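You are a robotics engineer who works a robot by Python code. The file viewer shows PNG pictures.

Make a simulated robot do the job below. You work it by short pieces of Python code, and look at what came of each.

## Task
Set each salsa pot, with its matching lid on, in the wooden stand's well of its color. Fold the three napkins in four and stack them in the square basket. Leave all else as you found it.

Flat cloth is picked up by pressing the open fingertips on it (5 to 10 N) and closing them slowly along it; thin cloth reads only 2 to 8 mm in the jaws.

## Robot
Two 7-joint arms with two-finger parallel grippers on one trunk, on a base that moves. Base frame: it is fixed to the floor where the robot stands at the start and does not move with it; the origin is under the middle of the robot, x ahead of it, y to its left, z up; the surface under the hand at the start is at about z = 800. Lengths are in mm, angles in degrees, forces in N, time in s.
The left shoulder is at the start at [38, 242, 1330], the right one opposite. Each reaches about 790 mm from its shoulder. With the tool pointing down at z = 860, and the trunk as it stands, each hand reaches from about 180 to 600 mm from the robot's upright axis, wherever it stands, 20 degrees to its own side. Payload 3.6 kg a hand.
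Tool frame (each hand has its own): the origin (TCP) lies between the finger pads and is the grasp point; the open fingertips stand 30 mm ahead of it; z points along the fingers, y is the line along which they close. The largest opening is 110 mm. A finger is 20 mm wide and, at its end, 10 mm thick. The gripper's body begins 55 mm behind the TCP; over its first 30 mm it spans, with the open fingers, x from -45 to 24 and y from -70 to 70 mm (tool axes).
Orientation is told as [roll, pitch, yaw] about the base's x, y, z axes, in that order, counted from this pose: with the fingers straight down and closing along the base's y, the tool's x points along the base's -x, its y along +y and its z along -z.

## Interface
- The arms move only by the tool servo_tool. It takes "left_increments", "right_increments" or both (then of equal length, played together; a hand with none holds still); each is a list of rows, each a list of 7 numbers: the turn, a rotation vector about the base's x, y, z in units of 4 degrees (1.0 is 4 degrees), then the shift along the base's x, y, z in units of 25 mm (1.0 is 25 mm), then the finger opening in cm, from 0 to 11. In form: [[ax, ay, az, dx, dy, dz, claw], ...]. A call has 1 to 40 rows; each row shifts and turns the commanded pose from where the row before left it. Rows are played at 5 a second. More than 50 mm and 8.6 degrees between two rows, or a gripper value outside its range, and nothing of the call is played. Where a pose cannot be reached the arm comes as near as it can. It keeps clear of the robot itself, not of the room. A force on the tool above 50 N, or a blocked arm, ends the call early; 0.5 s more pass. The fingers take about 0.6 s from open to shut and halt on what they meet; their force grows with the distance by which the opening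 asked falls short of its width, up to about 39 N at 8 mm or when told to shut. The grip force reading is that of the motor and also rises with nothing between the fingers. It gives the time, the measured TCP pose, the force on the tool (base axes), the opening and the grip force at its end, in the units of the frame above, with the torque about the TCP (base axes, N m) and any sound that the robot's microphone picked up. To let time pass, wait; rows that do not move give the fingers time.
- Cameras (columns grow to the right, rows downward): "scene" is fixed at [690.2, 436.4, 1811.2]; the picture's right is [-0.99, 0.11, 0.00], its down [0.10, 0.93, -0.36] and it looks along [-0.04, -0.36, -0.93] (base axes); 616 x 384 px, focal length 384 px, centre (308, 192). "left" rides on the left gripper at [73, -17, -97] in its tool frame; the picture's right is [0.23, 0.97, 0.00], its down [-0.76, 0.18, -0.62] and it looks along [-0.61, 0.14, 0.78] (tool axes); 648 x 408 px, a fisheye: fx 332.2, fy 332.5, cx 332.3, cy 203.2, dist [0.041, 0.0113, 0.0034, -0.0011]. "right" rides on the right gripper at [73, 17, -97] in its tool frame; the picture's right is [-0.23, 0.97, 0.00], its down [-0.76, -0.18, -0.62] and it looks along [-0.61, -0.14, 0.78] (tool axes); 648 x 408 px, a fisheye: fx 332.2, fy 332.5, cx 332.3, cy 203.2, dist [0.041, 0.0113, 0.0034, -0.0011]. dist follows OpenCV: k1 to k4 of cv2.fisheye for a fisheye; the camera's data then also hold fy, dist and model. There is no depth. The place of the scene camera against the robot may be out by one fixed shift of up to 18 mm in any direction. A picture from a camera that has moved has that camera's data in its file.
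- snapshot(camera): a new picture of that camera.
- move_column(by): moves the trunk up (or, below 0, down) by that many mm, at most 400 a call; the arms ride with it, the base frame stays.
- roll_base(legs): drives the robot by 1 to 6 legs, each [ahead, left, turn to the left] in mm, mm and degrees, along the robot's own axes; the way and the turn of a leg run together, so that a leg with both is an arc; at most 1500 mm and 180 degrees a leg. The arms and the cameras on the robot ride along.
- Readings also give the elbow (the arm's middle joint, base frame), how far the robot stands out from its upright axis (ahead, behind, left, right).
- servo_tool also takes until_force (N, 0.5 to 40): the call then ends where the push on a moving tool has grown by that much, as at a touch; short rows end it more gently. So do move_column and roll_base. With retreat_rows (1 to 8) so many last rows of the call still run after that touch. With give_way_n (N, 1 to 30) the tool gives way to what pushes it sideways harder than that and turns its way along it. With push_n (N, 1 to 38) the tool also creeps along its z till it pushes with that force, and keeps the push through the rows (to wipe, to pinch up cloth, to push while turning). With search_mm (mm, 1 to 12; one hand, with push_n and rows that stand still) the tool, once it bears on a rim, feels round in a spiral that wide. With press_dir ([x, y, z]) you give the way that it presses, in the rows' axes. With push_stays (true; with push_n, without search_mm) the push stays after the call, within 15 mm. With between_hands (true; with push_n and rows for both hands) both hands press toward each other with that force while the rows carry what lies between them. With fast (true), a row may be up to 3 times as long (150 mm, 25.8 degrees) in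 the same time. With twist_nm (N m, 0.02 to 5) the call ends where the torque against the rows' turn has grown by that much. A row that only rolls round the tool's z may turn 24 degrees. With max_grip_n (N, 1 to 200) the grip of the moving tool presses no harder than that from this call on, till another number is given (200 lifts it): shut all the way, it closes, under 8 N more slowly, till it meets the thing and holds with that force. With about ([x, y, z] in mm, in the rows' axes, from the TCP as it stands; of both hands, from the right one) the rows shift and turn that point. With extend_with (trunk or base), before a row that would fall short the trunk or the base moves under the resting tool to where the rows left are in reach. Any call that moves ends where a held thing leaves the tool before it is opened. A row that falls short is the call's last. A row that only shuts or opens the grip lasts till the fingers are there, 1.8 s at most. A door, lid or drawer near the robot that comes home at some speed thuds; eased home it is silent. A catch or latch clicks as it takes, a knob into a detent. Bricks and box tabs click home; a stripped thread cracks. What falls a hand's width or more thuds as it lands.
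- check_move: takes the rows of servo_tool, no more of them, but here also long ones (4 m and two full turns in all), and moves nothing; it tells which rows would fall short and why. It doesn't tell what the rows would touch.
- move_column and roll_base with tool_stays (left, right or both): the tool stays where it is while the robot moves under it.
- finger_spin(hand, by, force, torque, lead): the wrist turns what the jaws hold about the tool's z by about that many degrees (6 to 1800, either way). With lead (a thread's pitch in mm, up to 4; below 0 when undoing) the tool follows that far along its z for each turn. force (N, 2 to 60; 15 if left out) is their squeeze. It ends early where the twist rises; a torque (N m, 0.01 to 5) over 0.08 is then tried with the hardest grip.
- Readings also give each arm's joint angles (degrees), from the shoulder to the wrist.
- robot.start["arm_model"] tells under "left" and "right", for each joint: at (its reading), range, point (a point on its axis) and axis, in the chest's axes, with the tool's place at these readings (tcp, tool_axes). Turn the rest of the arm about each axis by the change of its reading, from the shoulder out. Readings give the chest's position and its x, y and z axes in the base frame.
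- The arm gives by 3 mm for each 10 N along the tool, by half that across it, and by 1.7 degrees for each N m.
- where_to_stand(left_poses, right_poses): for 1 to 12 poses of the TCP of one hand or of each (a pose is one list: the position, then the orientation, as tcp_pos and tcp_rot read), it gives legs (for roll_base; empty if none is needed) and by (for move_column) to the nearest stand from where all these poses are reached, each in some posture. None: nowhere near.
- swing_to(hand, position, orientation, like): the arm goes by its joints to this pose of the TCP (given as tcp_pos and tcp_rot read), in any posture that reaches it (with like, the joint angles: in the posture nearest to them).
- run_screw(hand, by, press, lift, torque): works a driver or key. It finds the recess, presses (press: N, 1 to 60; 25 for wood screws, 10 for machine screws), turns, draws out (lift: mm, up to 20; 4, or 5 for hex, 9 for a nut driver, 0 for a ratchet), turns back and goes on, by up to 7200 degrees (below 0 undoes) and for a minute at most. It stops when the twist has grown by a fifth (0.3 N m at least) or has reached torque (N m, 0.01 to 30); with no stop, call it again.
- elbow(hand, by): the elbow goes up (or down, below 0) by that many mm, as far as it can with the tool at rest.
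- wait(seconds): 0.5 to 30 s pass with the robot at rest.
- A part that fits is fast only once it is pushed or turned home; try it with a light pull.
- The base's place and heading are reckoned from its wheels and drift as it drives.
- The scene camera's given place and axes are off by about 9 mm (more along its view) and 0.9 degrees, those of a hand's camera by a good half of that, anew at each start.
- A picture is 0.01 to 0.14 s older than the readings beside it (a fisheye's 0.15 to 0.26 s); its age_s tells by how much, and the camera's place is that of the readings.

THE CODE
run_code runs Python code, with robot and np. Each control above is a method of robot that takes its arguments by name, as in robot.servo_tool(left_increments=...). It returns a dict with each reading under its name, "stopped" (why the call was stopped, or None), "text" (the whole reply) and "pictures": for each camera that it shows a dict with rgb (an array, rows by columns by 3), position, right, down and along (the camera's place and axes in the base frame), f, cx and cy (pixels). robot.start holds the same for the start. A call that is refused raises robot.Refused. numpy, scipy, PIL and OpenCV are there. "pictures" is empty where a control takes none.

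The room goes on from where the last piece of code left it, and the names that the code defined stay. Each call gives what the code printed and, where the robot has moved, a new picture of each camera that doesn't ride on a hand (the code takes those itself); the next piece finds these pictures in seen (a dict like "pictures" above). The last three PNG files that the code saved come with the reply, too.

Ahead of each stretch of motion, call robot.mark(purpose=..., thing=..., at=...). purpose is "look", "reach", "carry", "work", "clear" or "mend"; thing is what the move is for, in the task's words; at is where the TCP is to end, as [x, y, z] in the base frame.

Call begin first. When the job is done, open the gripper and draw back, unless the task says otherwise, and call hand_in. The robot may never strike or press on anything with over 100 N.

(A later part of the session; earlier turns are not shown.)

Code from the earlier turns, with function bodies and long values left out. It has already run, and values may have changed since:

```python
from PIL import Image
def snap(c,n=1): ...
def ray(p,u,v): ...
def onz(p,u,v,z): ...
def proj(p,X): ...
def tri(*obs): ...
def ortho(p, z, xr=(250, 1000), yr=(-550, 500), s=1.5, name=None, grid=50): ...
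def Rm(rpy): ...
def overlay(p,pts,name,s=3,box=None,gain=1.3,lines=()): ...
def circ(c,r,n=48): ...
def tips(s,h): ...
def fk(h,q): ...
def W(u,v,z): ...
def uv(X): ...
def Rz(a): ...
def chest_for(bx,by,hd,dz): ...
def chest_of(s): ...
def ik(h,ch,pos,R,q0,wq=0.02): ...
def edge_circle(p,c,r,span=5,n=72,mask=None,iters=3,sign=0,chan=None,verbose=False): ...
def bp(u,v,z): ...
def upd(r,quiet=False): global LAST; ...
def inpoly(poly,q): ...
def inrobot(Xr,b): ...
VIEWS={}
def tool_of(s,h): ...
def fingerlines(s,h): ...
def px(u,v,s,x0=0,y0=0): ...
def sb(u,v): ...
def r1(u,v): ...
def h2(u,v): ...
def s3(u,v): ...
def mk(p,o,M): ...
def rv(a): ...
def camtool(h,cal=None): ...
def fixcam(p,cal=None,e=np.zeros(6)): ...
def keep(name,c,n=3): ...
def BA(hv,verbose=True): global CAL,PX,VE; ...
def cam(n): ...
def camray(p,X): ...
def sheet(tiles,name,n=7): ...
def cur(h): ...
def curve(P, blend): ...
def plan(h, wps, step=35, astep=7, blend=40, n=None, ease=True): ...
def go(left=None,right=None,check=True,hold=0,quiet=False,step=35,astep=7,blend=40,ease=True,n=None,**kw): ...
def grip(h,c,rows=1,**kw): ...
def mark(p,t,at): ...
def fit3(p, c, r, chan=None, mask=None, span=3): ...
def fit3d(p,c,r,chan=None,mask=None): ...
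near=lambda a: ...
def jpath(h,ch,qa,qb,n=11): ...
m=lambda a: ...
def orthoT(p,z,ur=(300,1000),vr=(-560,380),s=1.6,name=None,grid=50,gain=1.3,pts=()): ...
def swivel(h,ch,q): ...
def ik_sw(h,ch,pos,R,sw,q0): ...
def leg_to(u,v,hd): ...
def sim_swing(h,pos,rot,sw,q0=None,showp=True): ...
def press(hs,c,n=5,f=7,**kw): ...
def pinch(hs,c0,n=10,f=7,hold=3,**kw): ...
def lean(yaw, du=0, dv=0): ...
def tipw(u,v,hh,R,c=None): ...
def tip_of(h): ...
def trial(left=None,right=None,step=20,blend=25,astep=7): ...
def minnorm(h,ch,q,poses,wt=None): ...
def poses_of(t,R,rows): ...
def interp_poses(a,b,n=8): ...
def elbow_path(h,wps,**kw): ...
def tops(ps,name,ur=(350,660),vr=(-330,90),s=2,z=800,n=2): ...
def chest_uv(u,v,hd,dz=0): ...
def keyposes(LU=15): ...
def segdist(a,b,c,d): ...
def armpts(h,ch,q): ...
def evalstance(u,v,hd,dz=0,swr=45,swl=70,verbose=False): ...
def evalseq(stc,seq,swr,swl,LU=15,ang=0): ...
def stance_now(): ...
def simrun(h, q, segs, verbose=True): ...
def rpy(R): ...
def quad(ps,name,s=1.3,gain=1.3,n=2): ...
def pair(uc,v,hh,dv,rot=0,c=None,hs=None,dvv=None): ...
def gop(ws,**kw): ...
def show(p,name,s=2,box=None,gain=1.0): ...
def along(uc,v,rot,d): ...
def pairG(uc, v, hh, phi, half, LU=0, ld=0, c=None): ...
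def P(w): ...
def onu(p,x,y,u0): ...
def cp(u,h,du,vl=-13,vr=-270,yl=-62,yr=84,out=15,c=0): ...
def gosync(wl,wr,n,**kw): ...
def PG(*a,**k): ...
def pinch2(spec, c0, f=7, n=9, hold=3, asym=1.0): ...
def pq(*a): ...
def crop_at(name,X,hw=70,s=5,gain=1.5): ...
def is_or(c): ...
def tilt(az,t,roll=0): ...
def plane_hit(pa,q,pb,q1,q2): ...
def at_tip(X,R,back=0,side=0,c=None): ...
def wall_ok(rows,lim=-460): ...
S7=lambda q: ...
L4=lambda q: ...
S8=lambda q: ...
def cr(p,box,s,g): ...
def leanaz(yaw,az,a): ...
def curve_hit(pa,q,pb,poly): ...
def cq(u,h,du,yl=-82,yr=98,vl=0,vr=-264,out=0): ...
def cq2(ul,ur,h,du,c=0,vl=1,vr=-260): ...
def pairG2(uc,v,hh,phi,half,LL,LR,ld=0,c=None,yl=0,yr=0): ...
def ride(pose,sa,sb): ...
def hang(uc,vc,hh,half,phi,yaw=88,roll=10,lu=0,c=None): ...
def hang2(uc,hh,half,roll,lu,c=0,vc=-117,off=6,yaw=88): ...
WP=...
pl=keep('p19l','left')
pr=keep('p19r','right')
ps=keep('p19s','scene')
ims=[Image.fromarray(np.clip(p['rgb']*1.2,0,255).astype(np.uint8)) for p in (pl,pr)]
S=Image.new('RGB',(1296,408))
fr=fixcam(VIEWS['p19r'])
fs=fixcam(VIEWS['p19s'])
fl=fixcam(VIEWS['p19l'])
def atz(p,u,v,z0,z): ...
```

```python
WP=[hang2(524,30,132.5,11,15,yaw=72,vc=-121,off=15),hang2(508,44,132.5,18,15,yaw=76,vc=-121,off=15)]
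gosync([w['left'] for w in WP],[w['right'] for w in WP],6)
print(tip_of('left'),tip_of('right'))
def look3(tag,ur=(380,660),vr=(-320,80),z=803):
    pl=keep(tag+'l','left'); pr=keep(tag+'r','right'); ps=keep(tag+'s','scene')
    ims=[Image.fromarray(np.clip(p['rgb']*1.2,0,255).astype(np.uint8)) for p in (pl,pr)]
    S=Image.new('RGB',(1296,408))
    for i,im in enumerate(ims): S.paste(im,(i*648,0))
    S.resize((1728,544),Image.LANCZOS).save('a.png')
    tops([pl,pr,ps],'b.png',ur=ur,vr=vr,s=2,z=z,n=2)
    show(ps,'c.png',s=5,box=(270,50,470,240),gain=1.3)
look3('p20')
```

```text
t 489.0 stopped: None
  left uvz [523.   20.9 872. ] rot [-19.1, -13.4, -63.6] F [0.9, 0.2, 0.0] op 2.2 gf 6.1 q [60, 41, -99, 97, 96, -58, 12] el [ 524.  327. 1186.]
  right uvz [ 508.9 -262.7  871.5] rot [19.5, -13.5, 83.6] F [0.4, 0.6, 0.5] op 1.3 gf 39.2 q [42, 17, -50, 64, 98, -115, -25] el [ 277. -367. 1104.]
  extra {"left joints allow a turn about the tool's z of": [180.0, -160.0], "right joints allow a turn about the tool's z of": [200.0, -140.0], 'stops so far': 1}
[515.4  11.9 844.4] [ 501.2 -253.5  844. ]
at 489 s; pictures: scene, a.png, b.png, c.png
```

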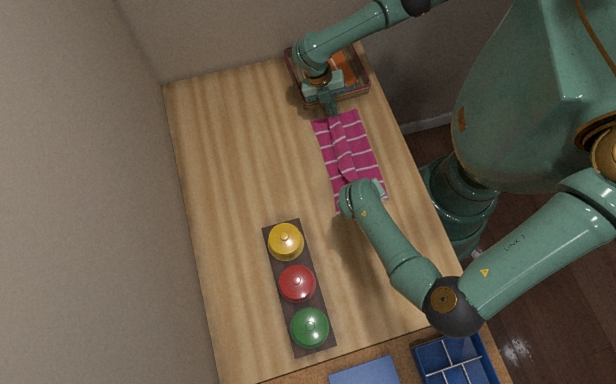

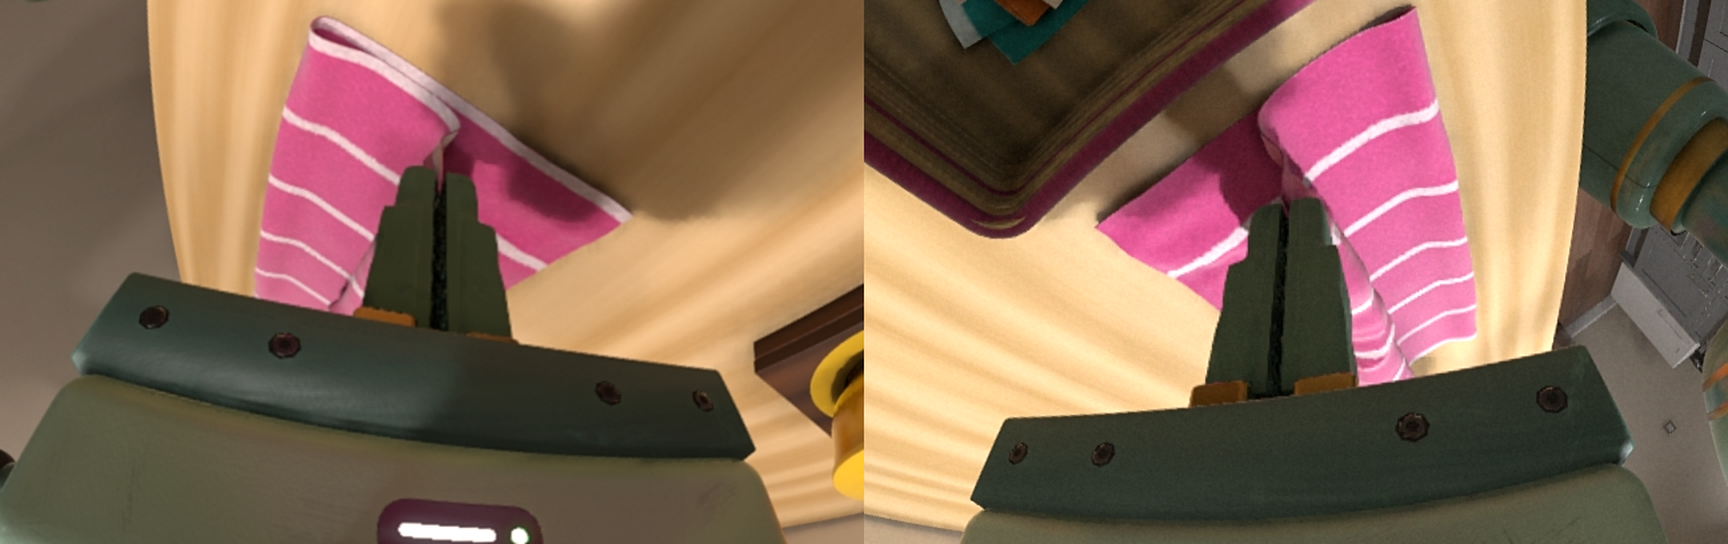

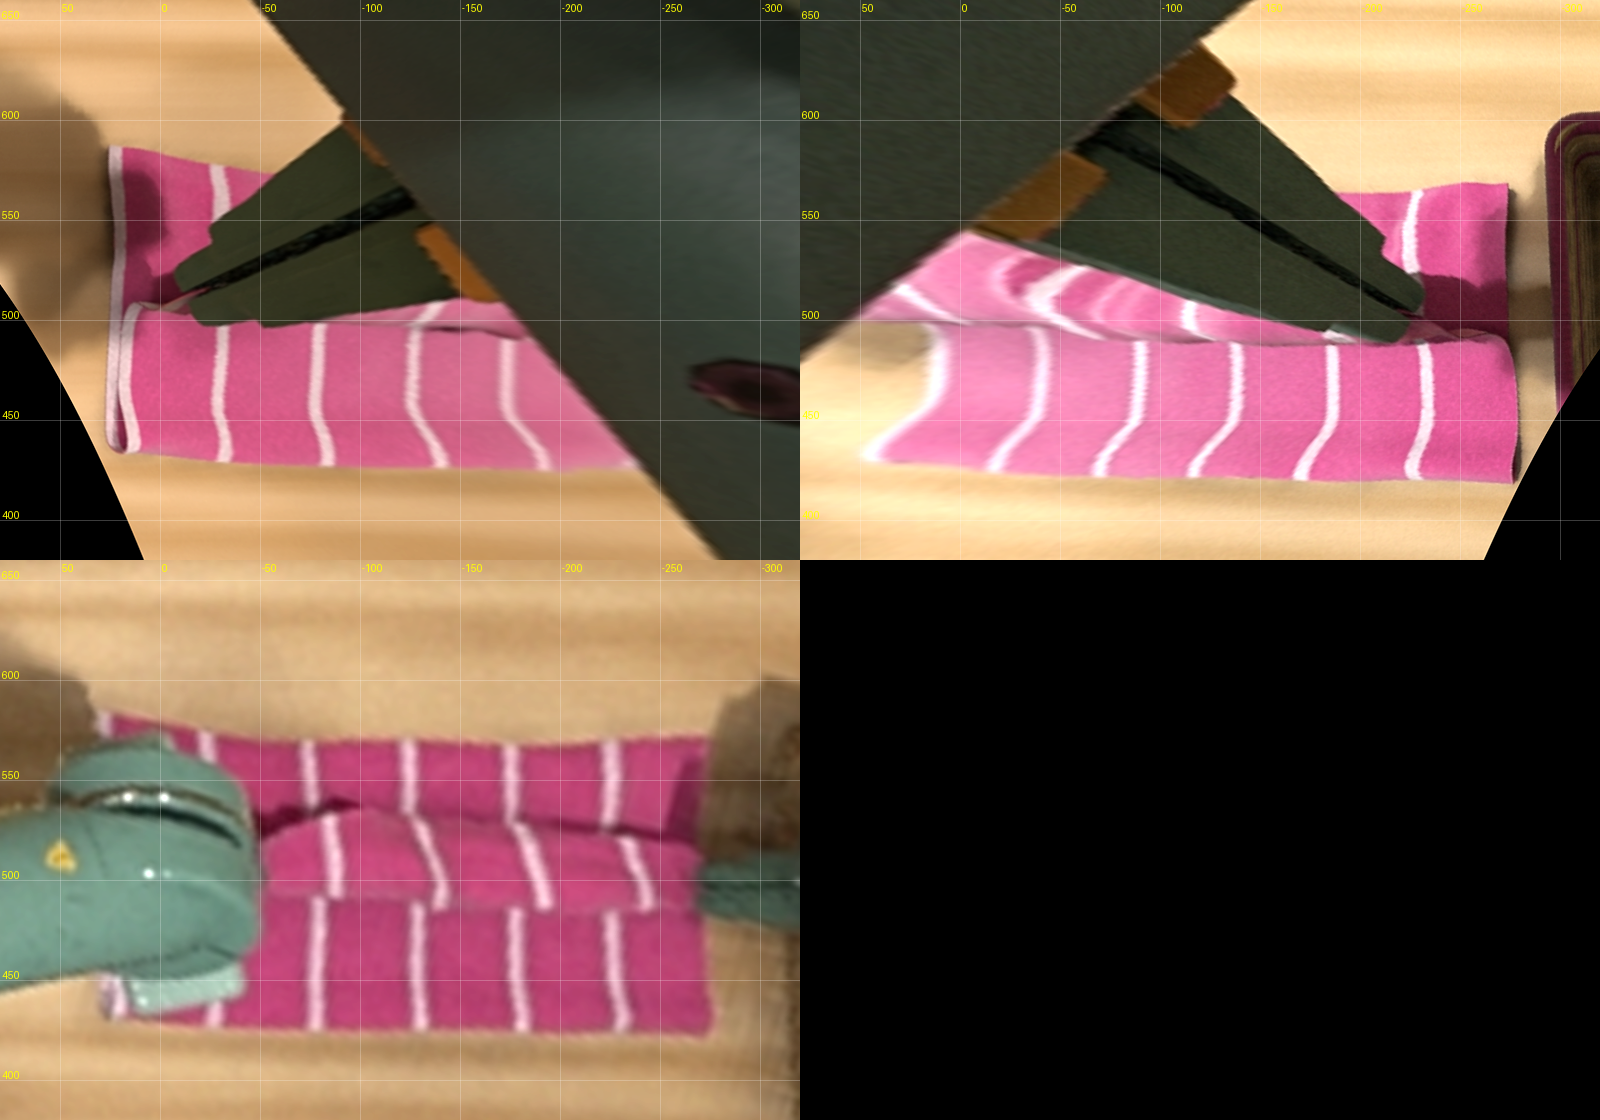

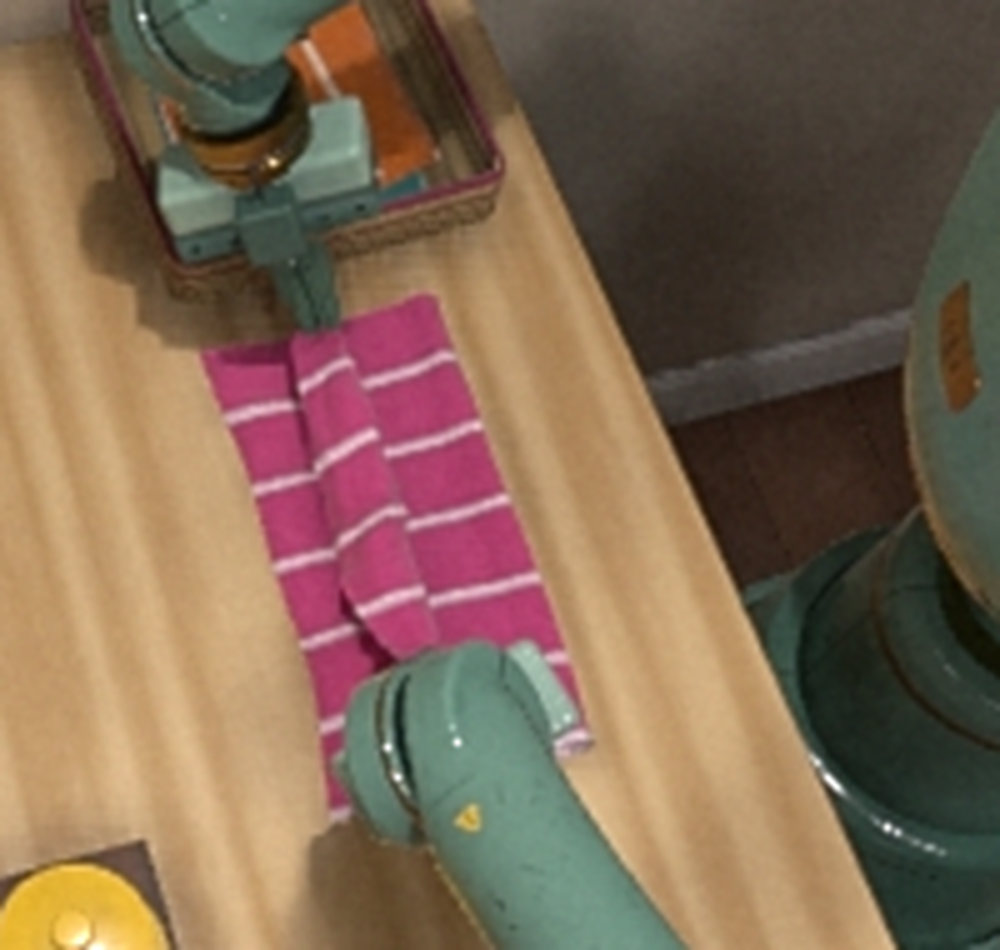

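```python
WP=[hang2(510,44,137,21,15,yaw=76,vc=-120,off=15)]
gosync([w['left'] for w in WP],[w['right'] for w in WP],3)
print(tip_of('left'),tip_of('right'))
look3('p21')
```

```text
t 490.3 stopped: None
  left uvz [525.6  27.1 870.4] rot [-20.5, -16.5, -62.7] F [1.0, -1.1, 0.3] op 2.2 gf 6.1 q [58, 43, -98, 97, 97, -54, 7] el [ 517.  341. 1184.]
  right uvz [ 510.5 -267.3  871. ] rot [20.4, -16.4, 83.5] F [0.4, 2.0, 0.9] op 1.3 gf 38.9 q [42, 17, -49, 61, 100, -114, -29] el [ 278. -366. 1105.]
  extra {"left joints allow a turn about the tool's z of": [180.0, -190.0], "right joints allow a turn about the tool's z of": [200.0, -140.0], 'stops so far': 1}
[517.9  16.4 843.5] [ 502.8 -256.7  844. ]
at 491 s; pictures: scene, a.png, b.png, c.png
```

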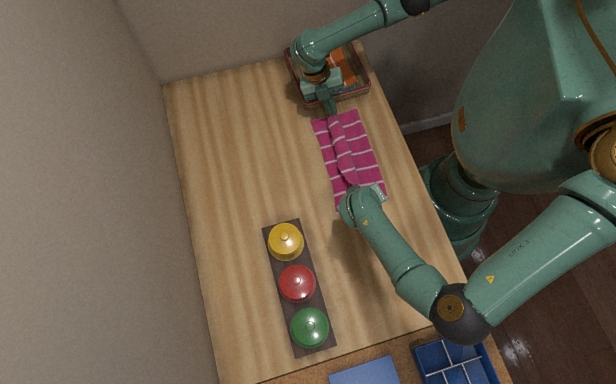

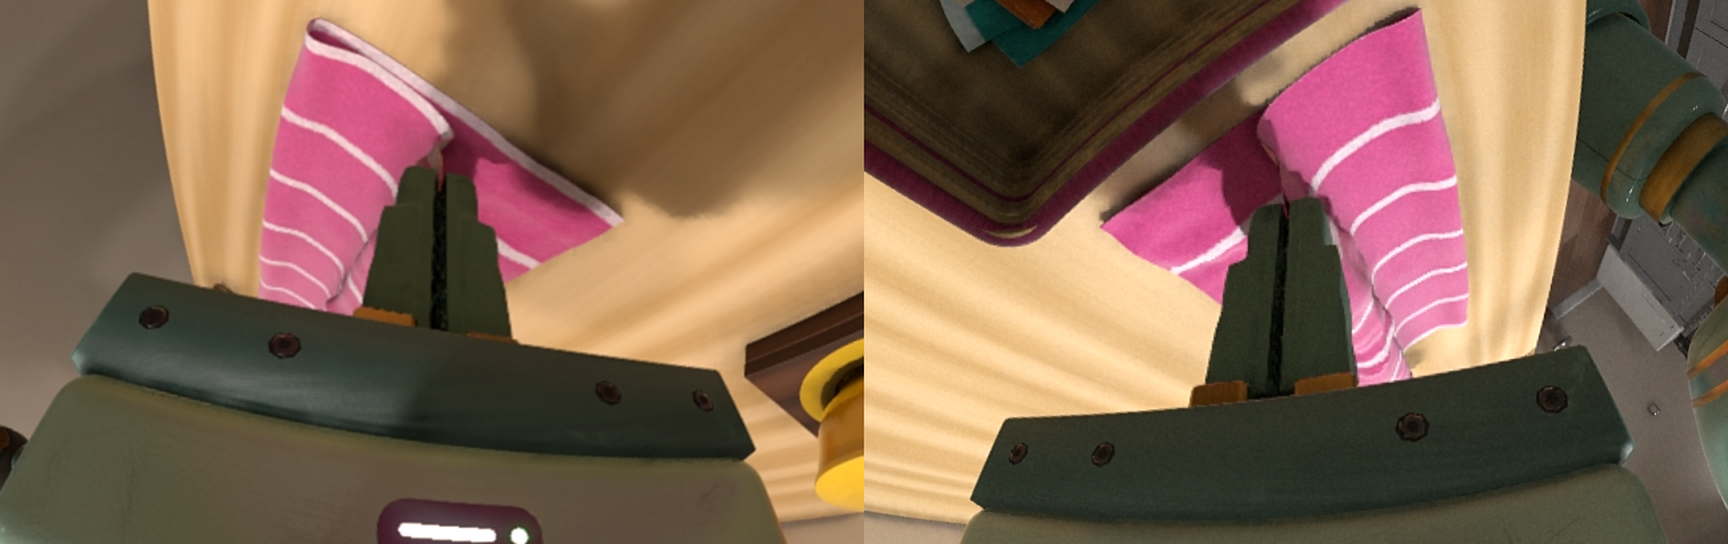

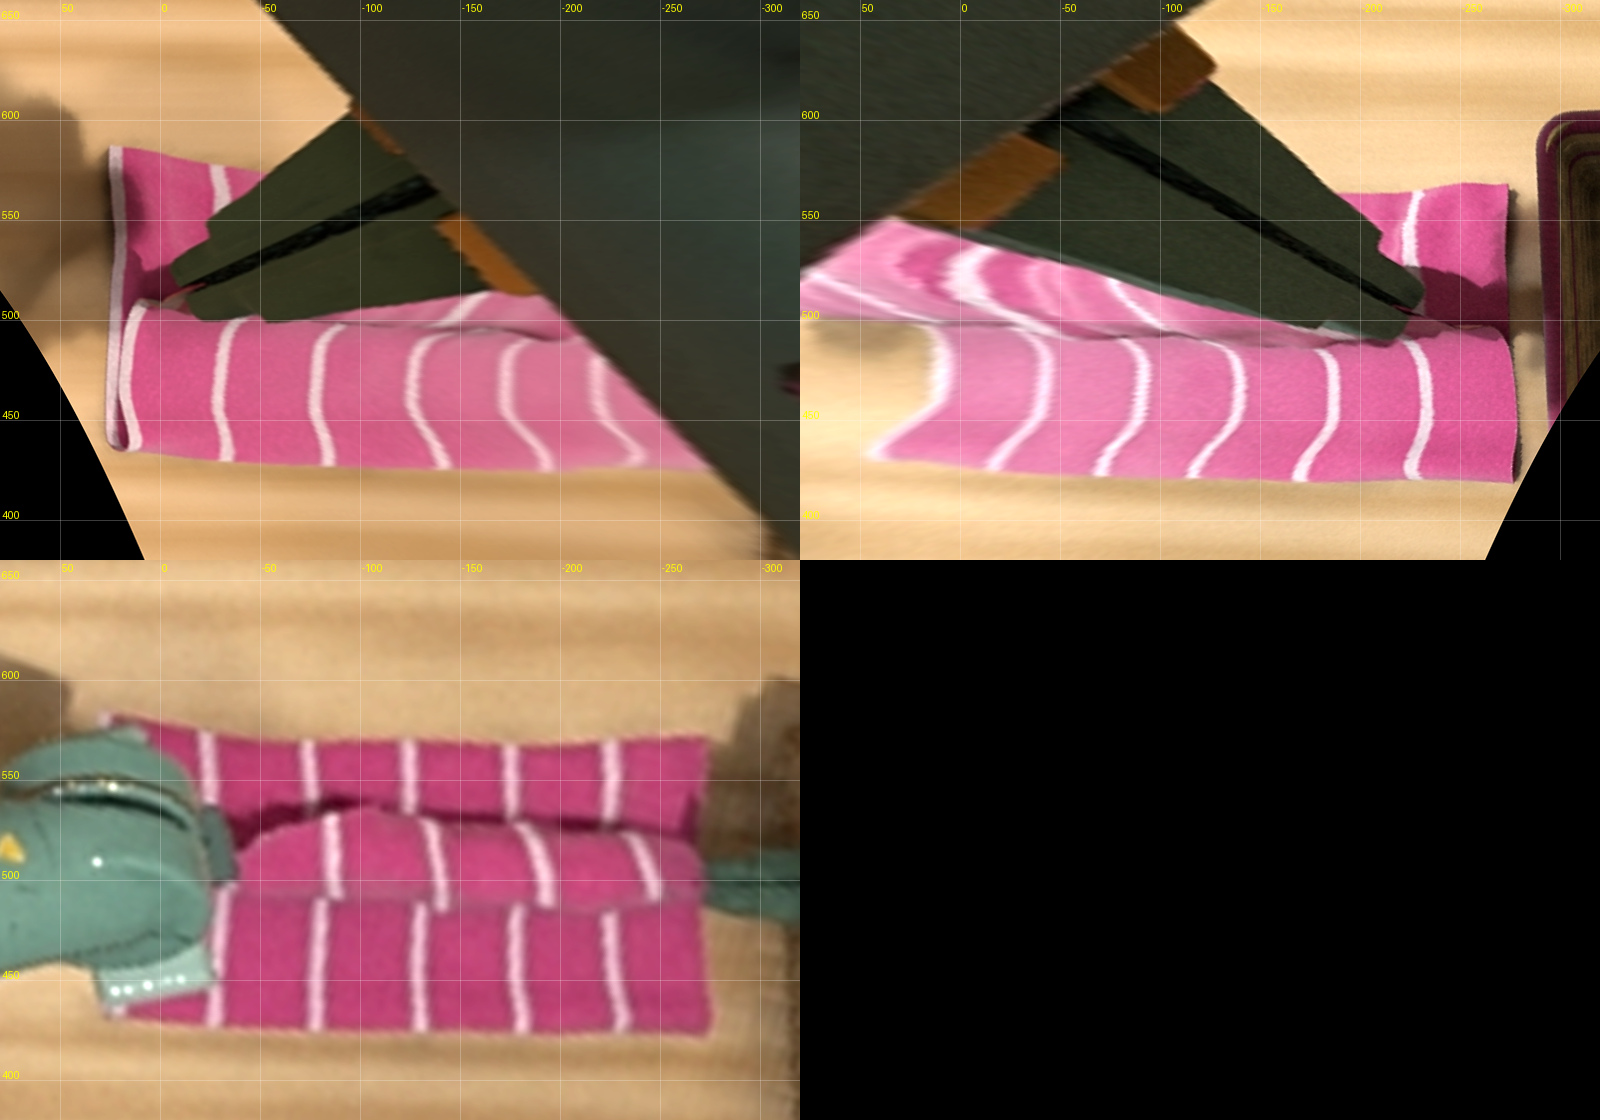

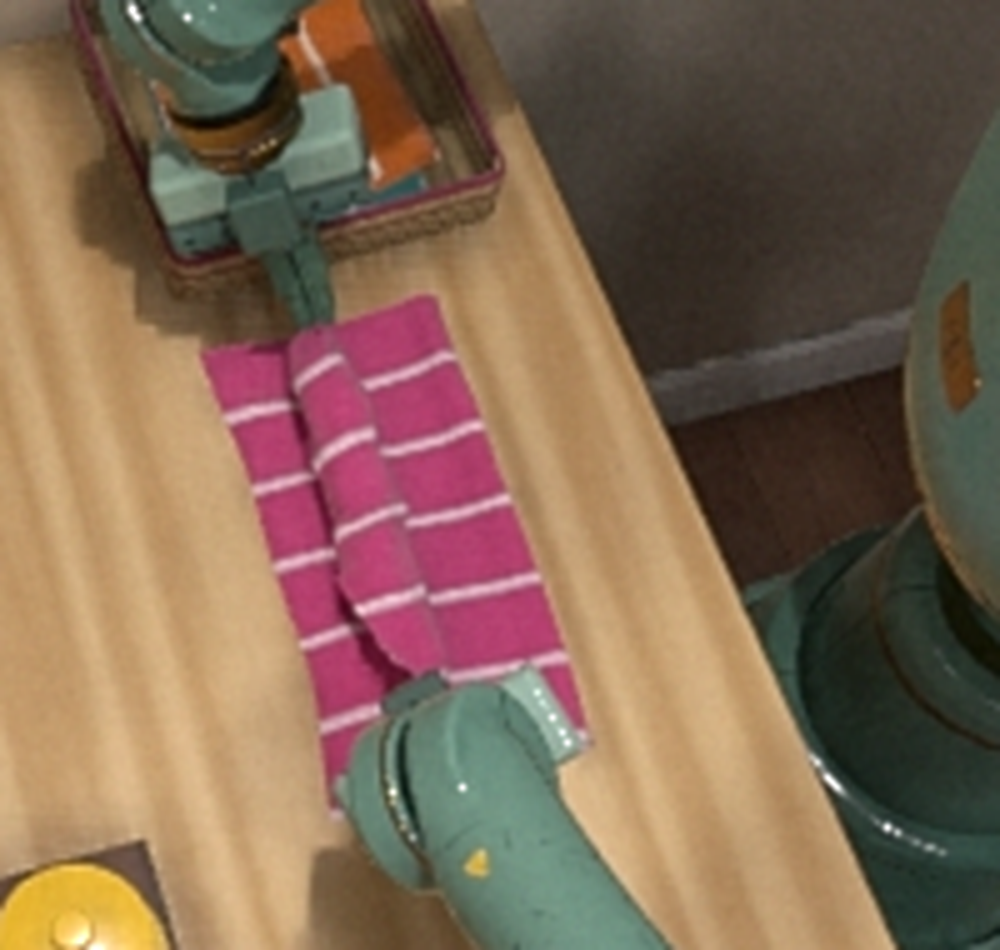

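```python
mark('work','pink napkin',hang2(535,15,136.5,18,15,yaw=76,vc=-120,off=15)['right'][0])
WP=[hang2(524,37,137,21,15,yaw=76,vc=-120,off=15),hang2(535,29,137,21,16,yaw=76,vc=-120,off=15),hang2(535,15,136.5,19,17,yaw=75,vc=-120,off=15)]
gosync([w['left'] for w in WP],[w['right'] for w in WP],7)
print(tip_of('left'),tip_of('right'))
look3('p22')
```

```text
t 492.4 stopped: None
  left uvz [550.4  25.9 842.8] rot [-21.9, -13.7, -61.9] F [0.9, -0.8, 0.5] op 2.2 gf 6.4 q [57, 38, -98, 84, 105, -56, -2] el [ 522.  315. 1173.]
  right uvz [ 535.6 -265.8  842.9] rot [21.6, -13.6, 82.6] F [0.3, 1.5, 0.7] op 1.3 gf 39.9 q [48, 8, -50, 39, 93, -108, -40] el [ 321. -327. 1122.]
  extra {"left joints allow a turn about the tool's z of": [170.0, -200.0], "right joints allow a turn about the tool's z of": [210.0, -130.0], 'stops so far': 1}
[541.8  16.2 815.8] [ 527.1 -256.1  815.8]
at 492 s; pictures: scene, a.png, b.png, c.png
```

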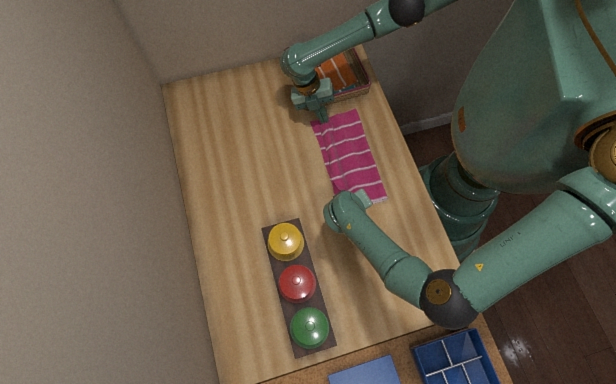

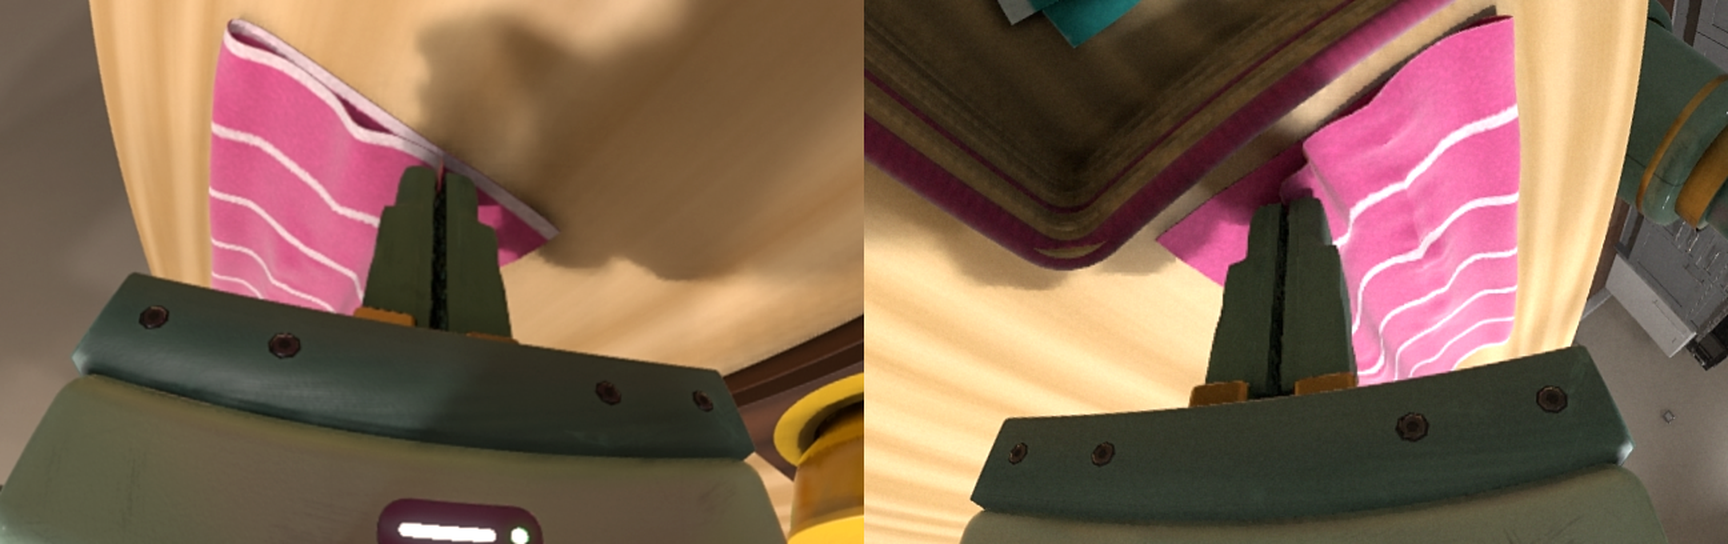

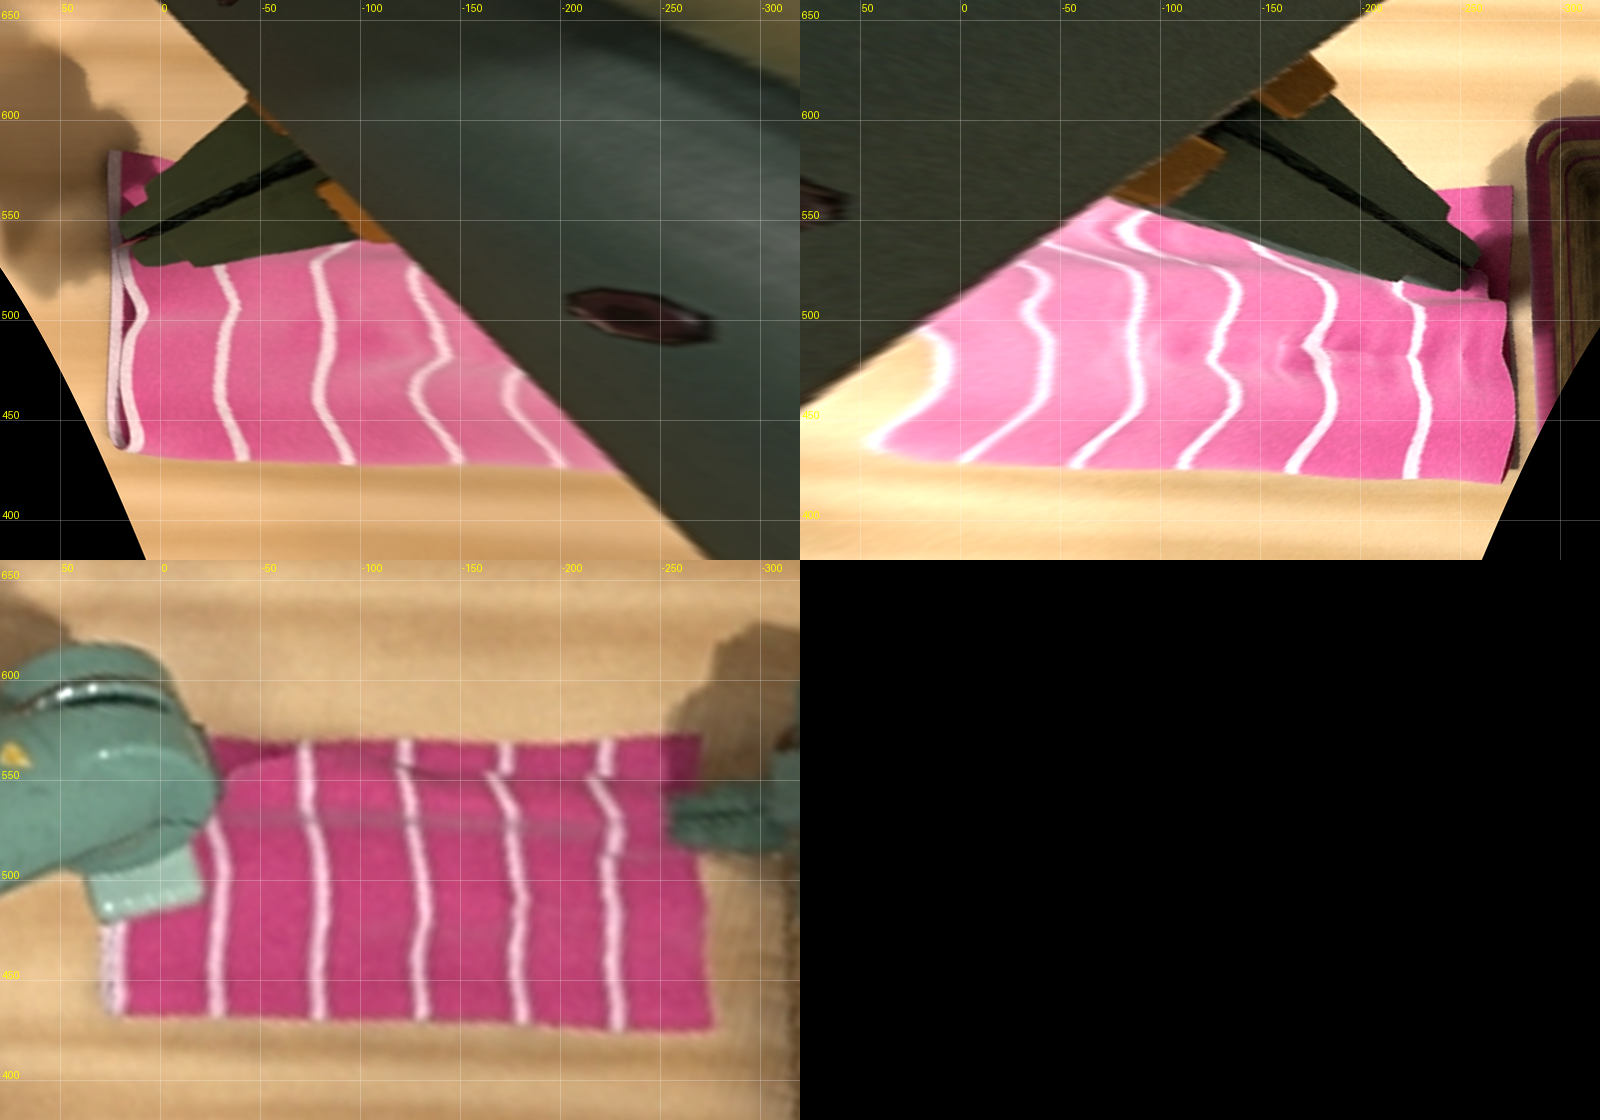

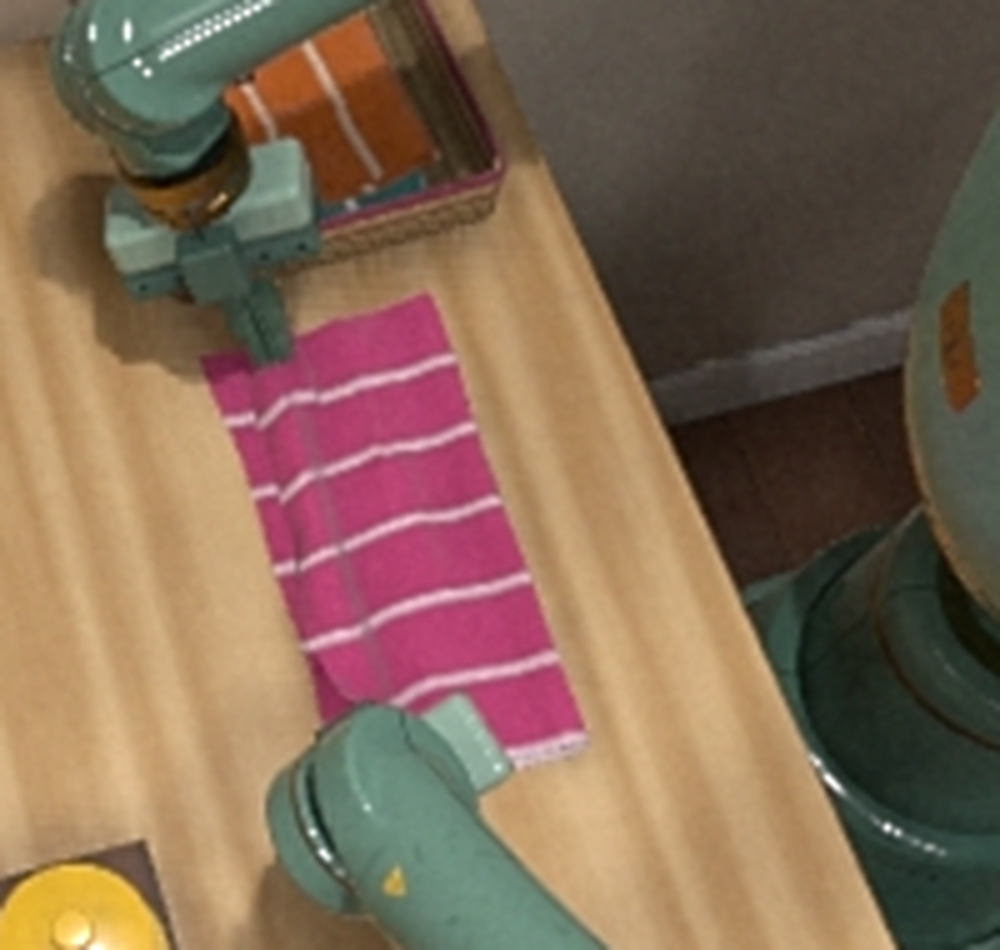

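```python
mark('clear','pink napkin',hang2(556,62,140,12,10,2.6,yaw=78,vc=-120,off=15)['right'][0])
WP=[hang2(551,16,140.5,19,17,2.6,yaw=75,vc=-120,off=15)]
gosync([w['left'] for w in WP],[w['right'] for w in WP],5)
WP=[hang2(560,34,142,17,15,3.0,yaw=76,vc=-120,off=15),hang2(558,66,140,12,8,3.4,yaw=78,vc=-120,off=15)]
gosync([w['left'] for w in WP],[w['right'] for w in WP],6)
print(tip_of('left'),tip_of('right'))
look3('p23')
```

```text
t 493.9 stopped: None
  left uvz [567.2  30.3 842.5] rot [-21.4, -13.6, -62.0] F [1.0, 0.4, 0.3] op 26.2 gf 0.0 q [58, 38, -97, 81, 107, -58, -4] el [ 522.  313. 1174.]
  right uvz [ 551.8 -271.1  842.8] rot [21.8, -13.7, 82.8] F [0.6, 0.5, 0.7] op 26.2 gf 0.0 q [54, 2, -49, 23, 91, -104, -49] el [ 350. -303. 1147.]
  extra {"left joints allow a turn about the tool's z of": [170.0, -210.0], "right joints allow a turn about the tool's z of": [230.0, -120.0], 'stops so far': 1}
t 495.5 stopped: None
  left uvz [569.9  27.1 895.2] rot [-10.4, -10.2, -67.0] F [1.0, 0.3, 0.2] op 32.3 gf 0.1 q [67, 40, -102, 96, 94, -64, 17] el [ 540.  319. 1212.]
  right uvz [ 553.9 -265.8  894.6] rot [10.3, -9.9, 87.4] F [0.8, 0.4, 0.5] op 32.3 gf 0.1 q [46, 15, -51, 64, 90, -111, -27] el [ 298. -360. 1118.]
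  extra {"left joints allow a turn about the tool's z of": [190.0, -150.0], "right joints allow a turn about the tool's z of": [200.0, -140.0], 'stops so far': 1}
[565.8  20.8 866.2] [ 549.8 -259.7  865.5]
at 496 s; pictures: scene, a.png, b.png, c.png
```

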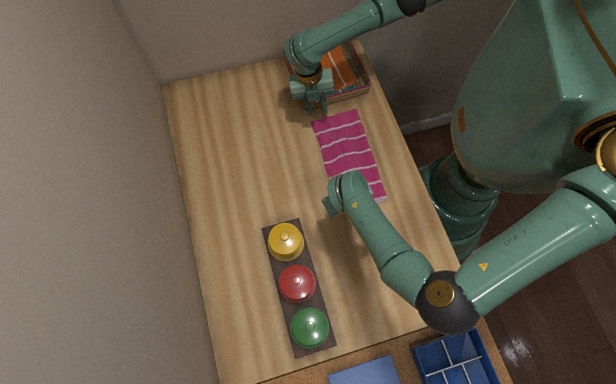

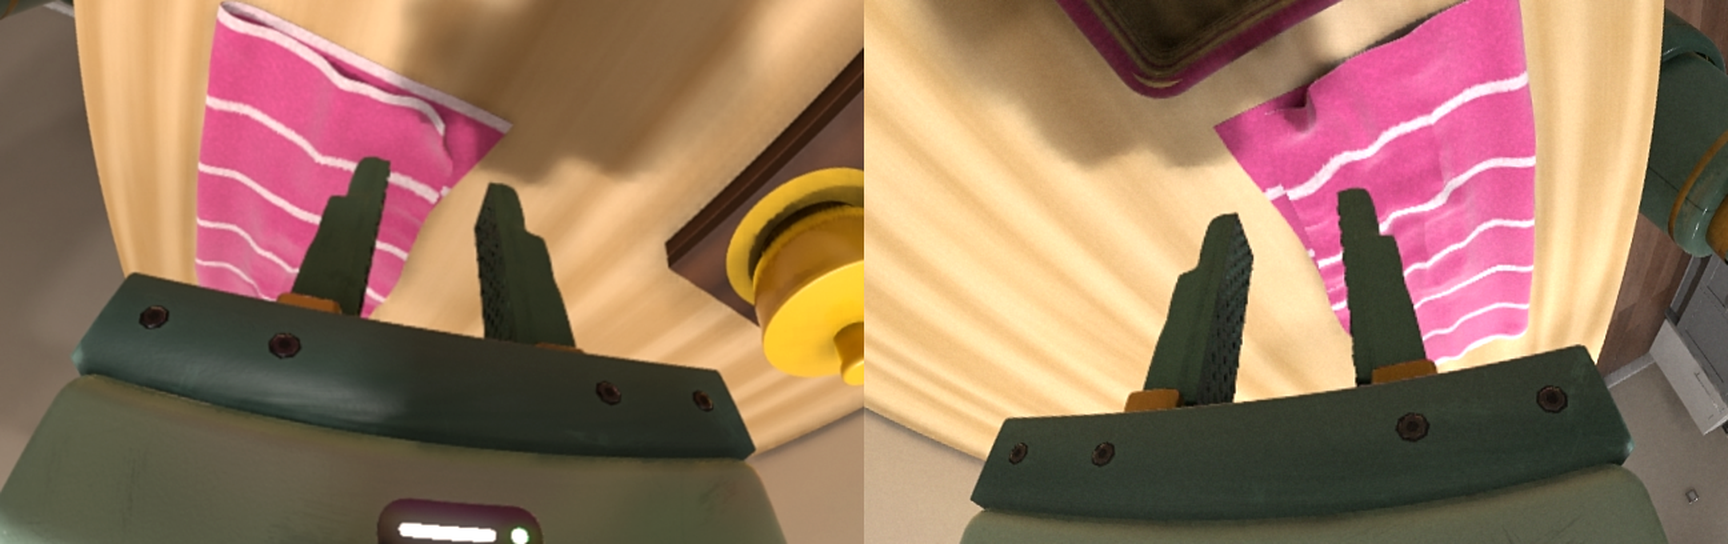

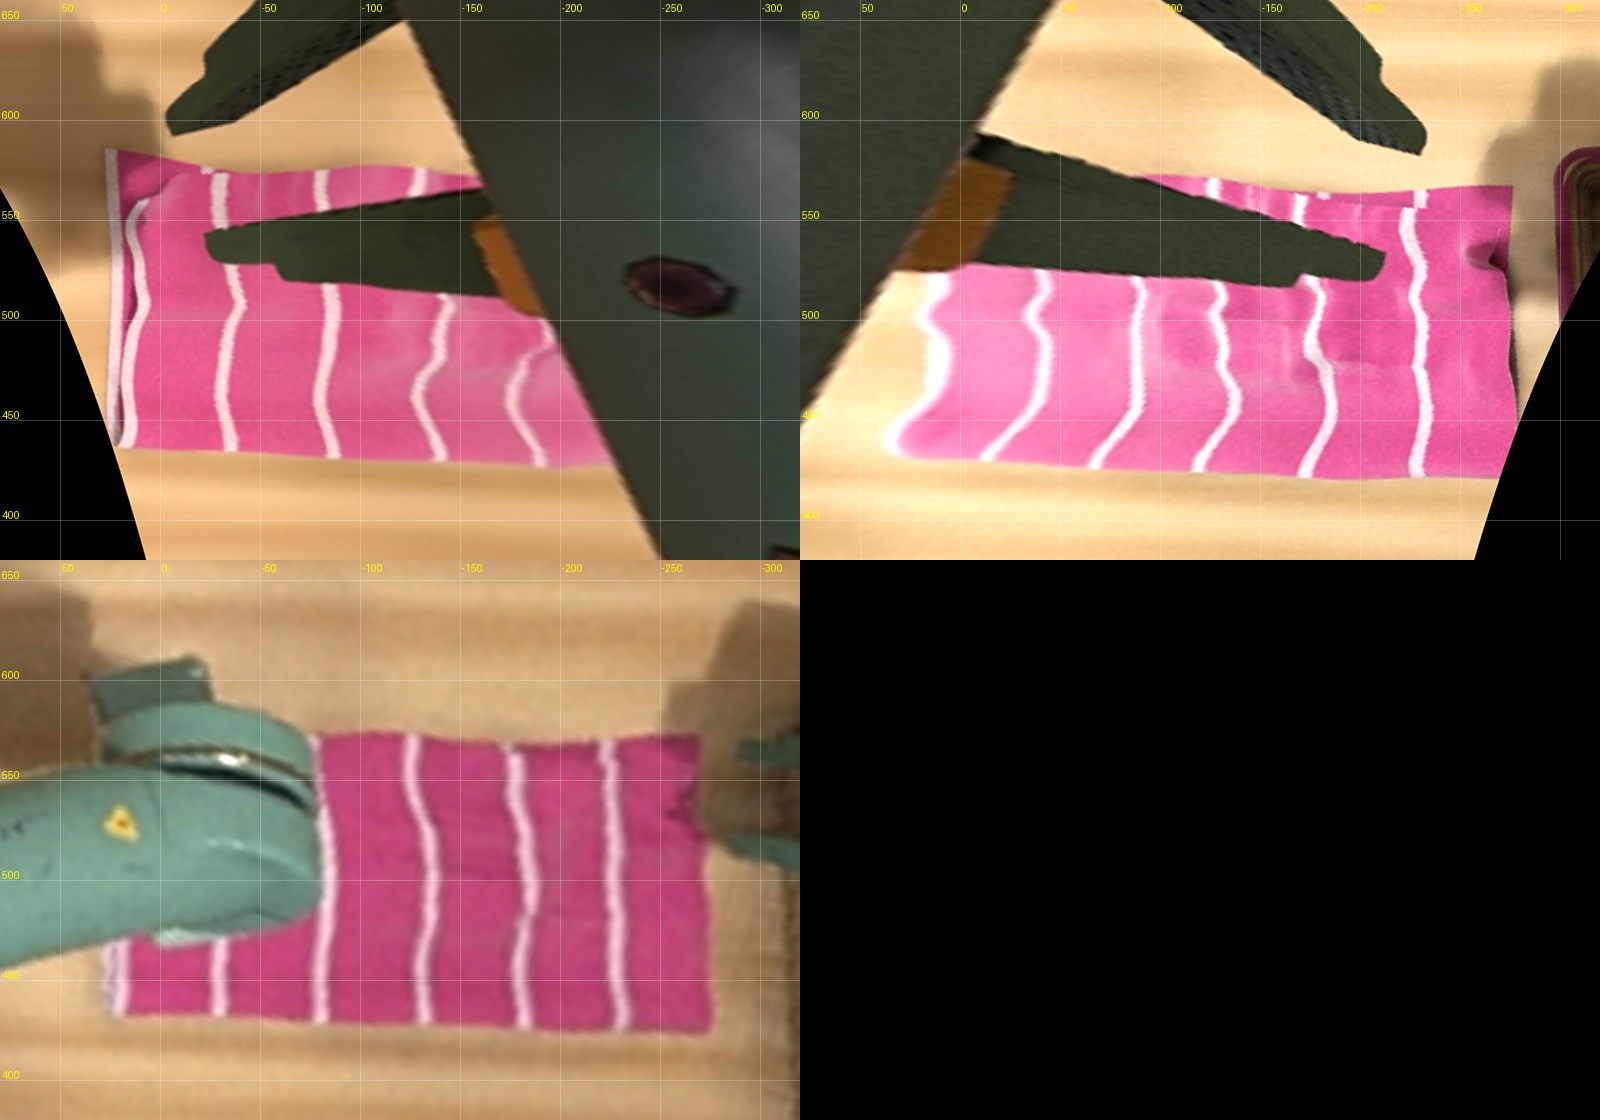

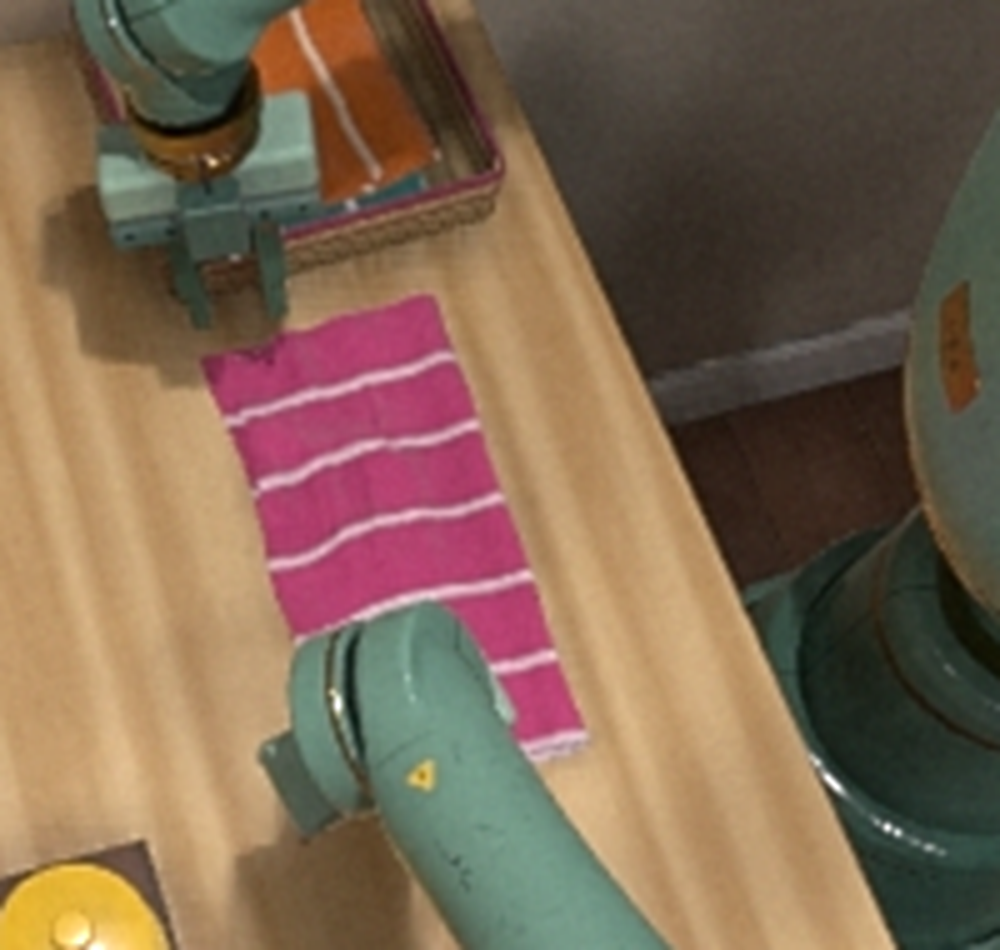

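```python
show(VIEWS['p23l'],'a.png',s=7,box=(220,30,410,190),gain=1.2)
show(VIEWS['p23r'],'b.png',s=7,box=(240,30,430,190),gain=1.2)
```

```text
at 496 s; pictures: a.png, b.png
```

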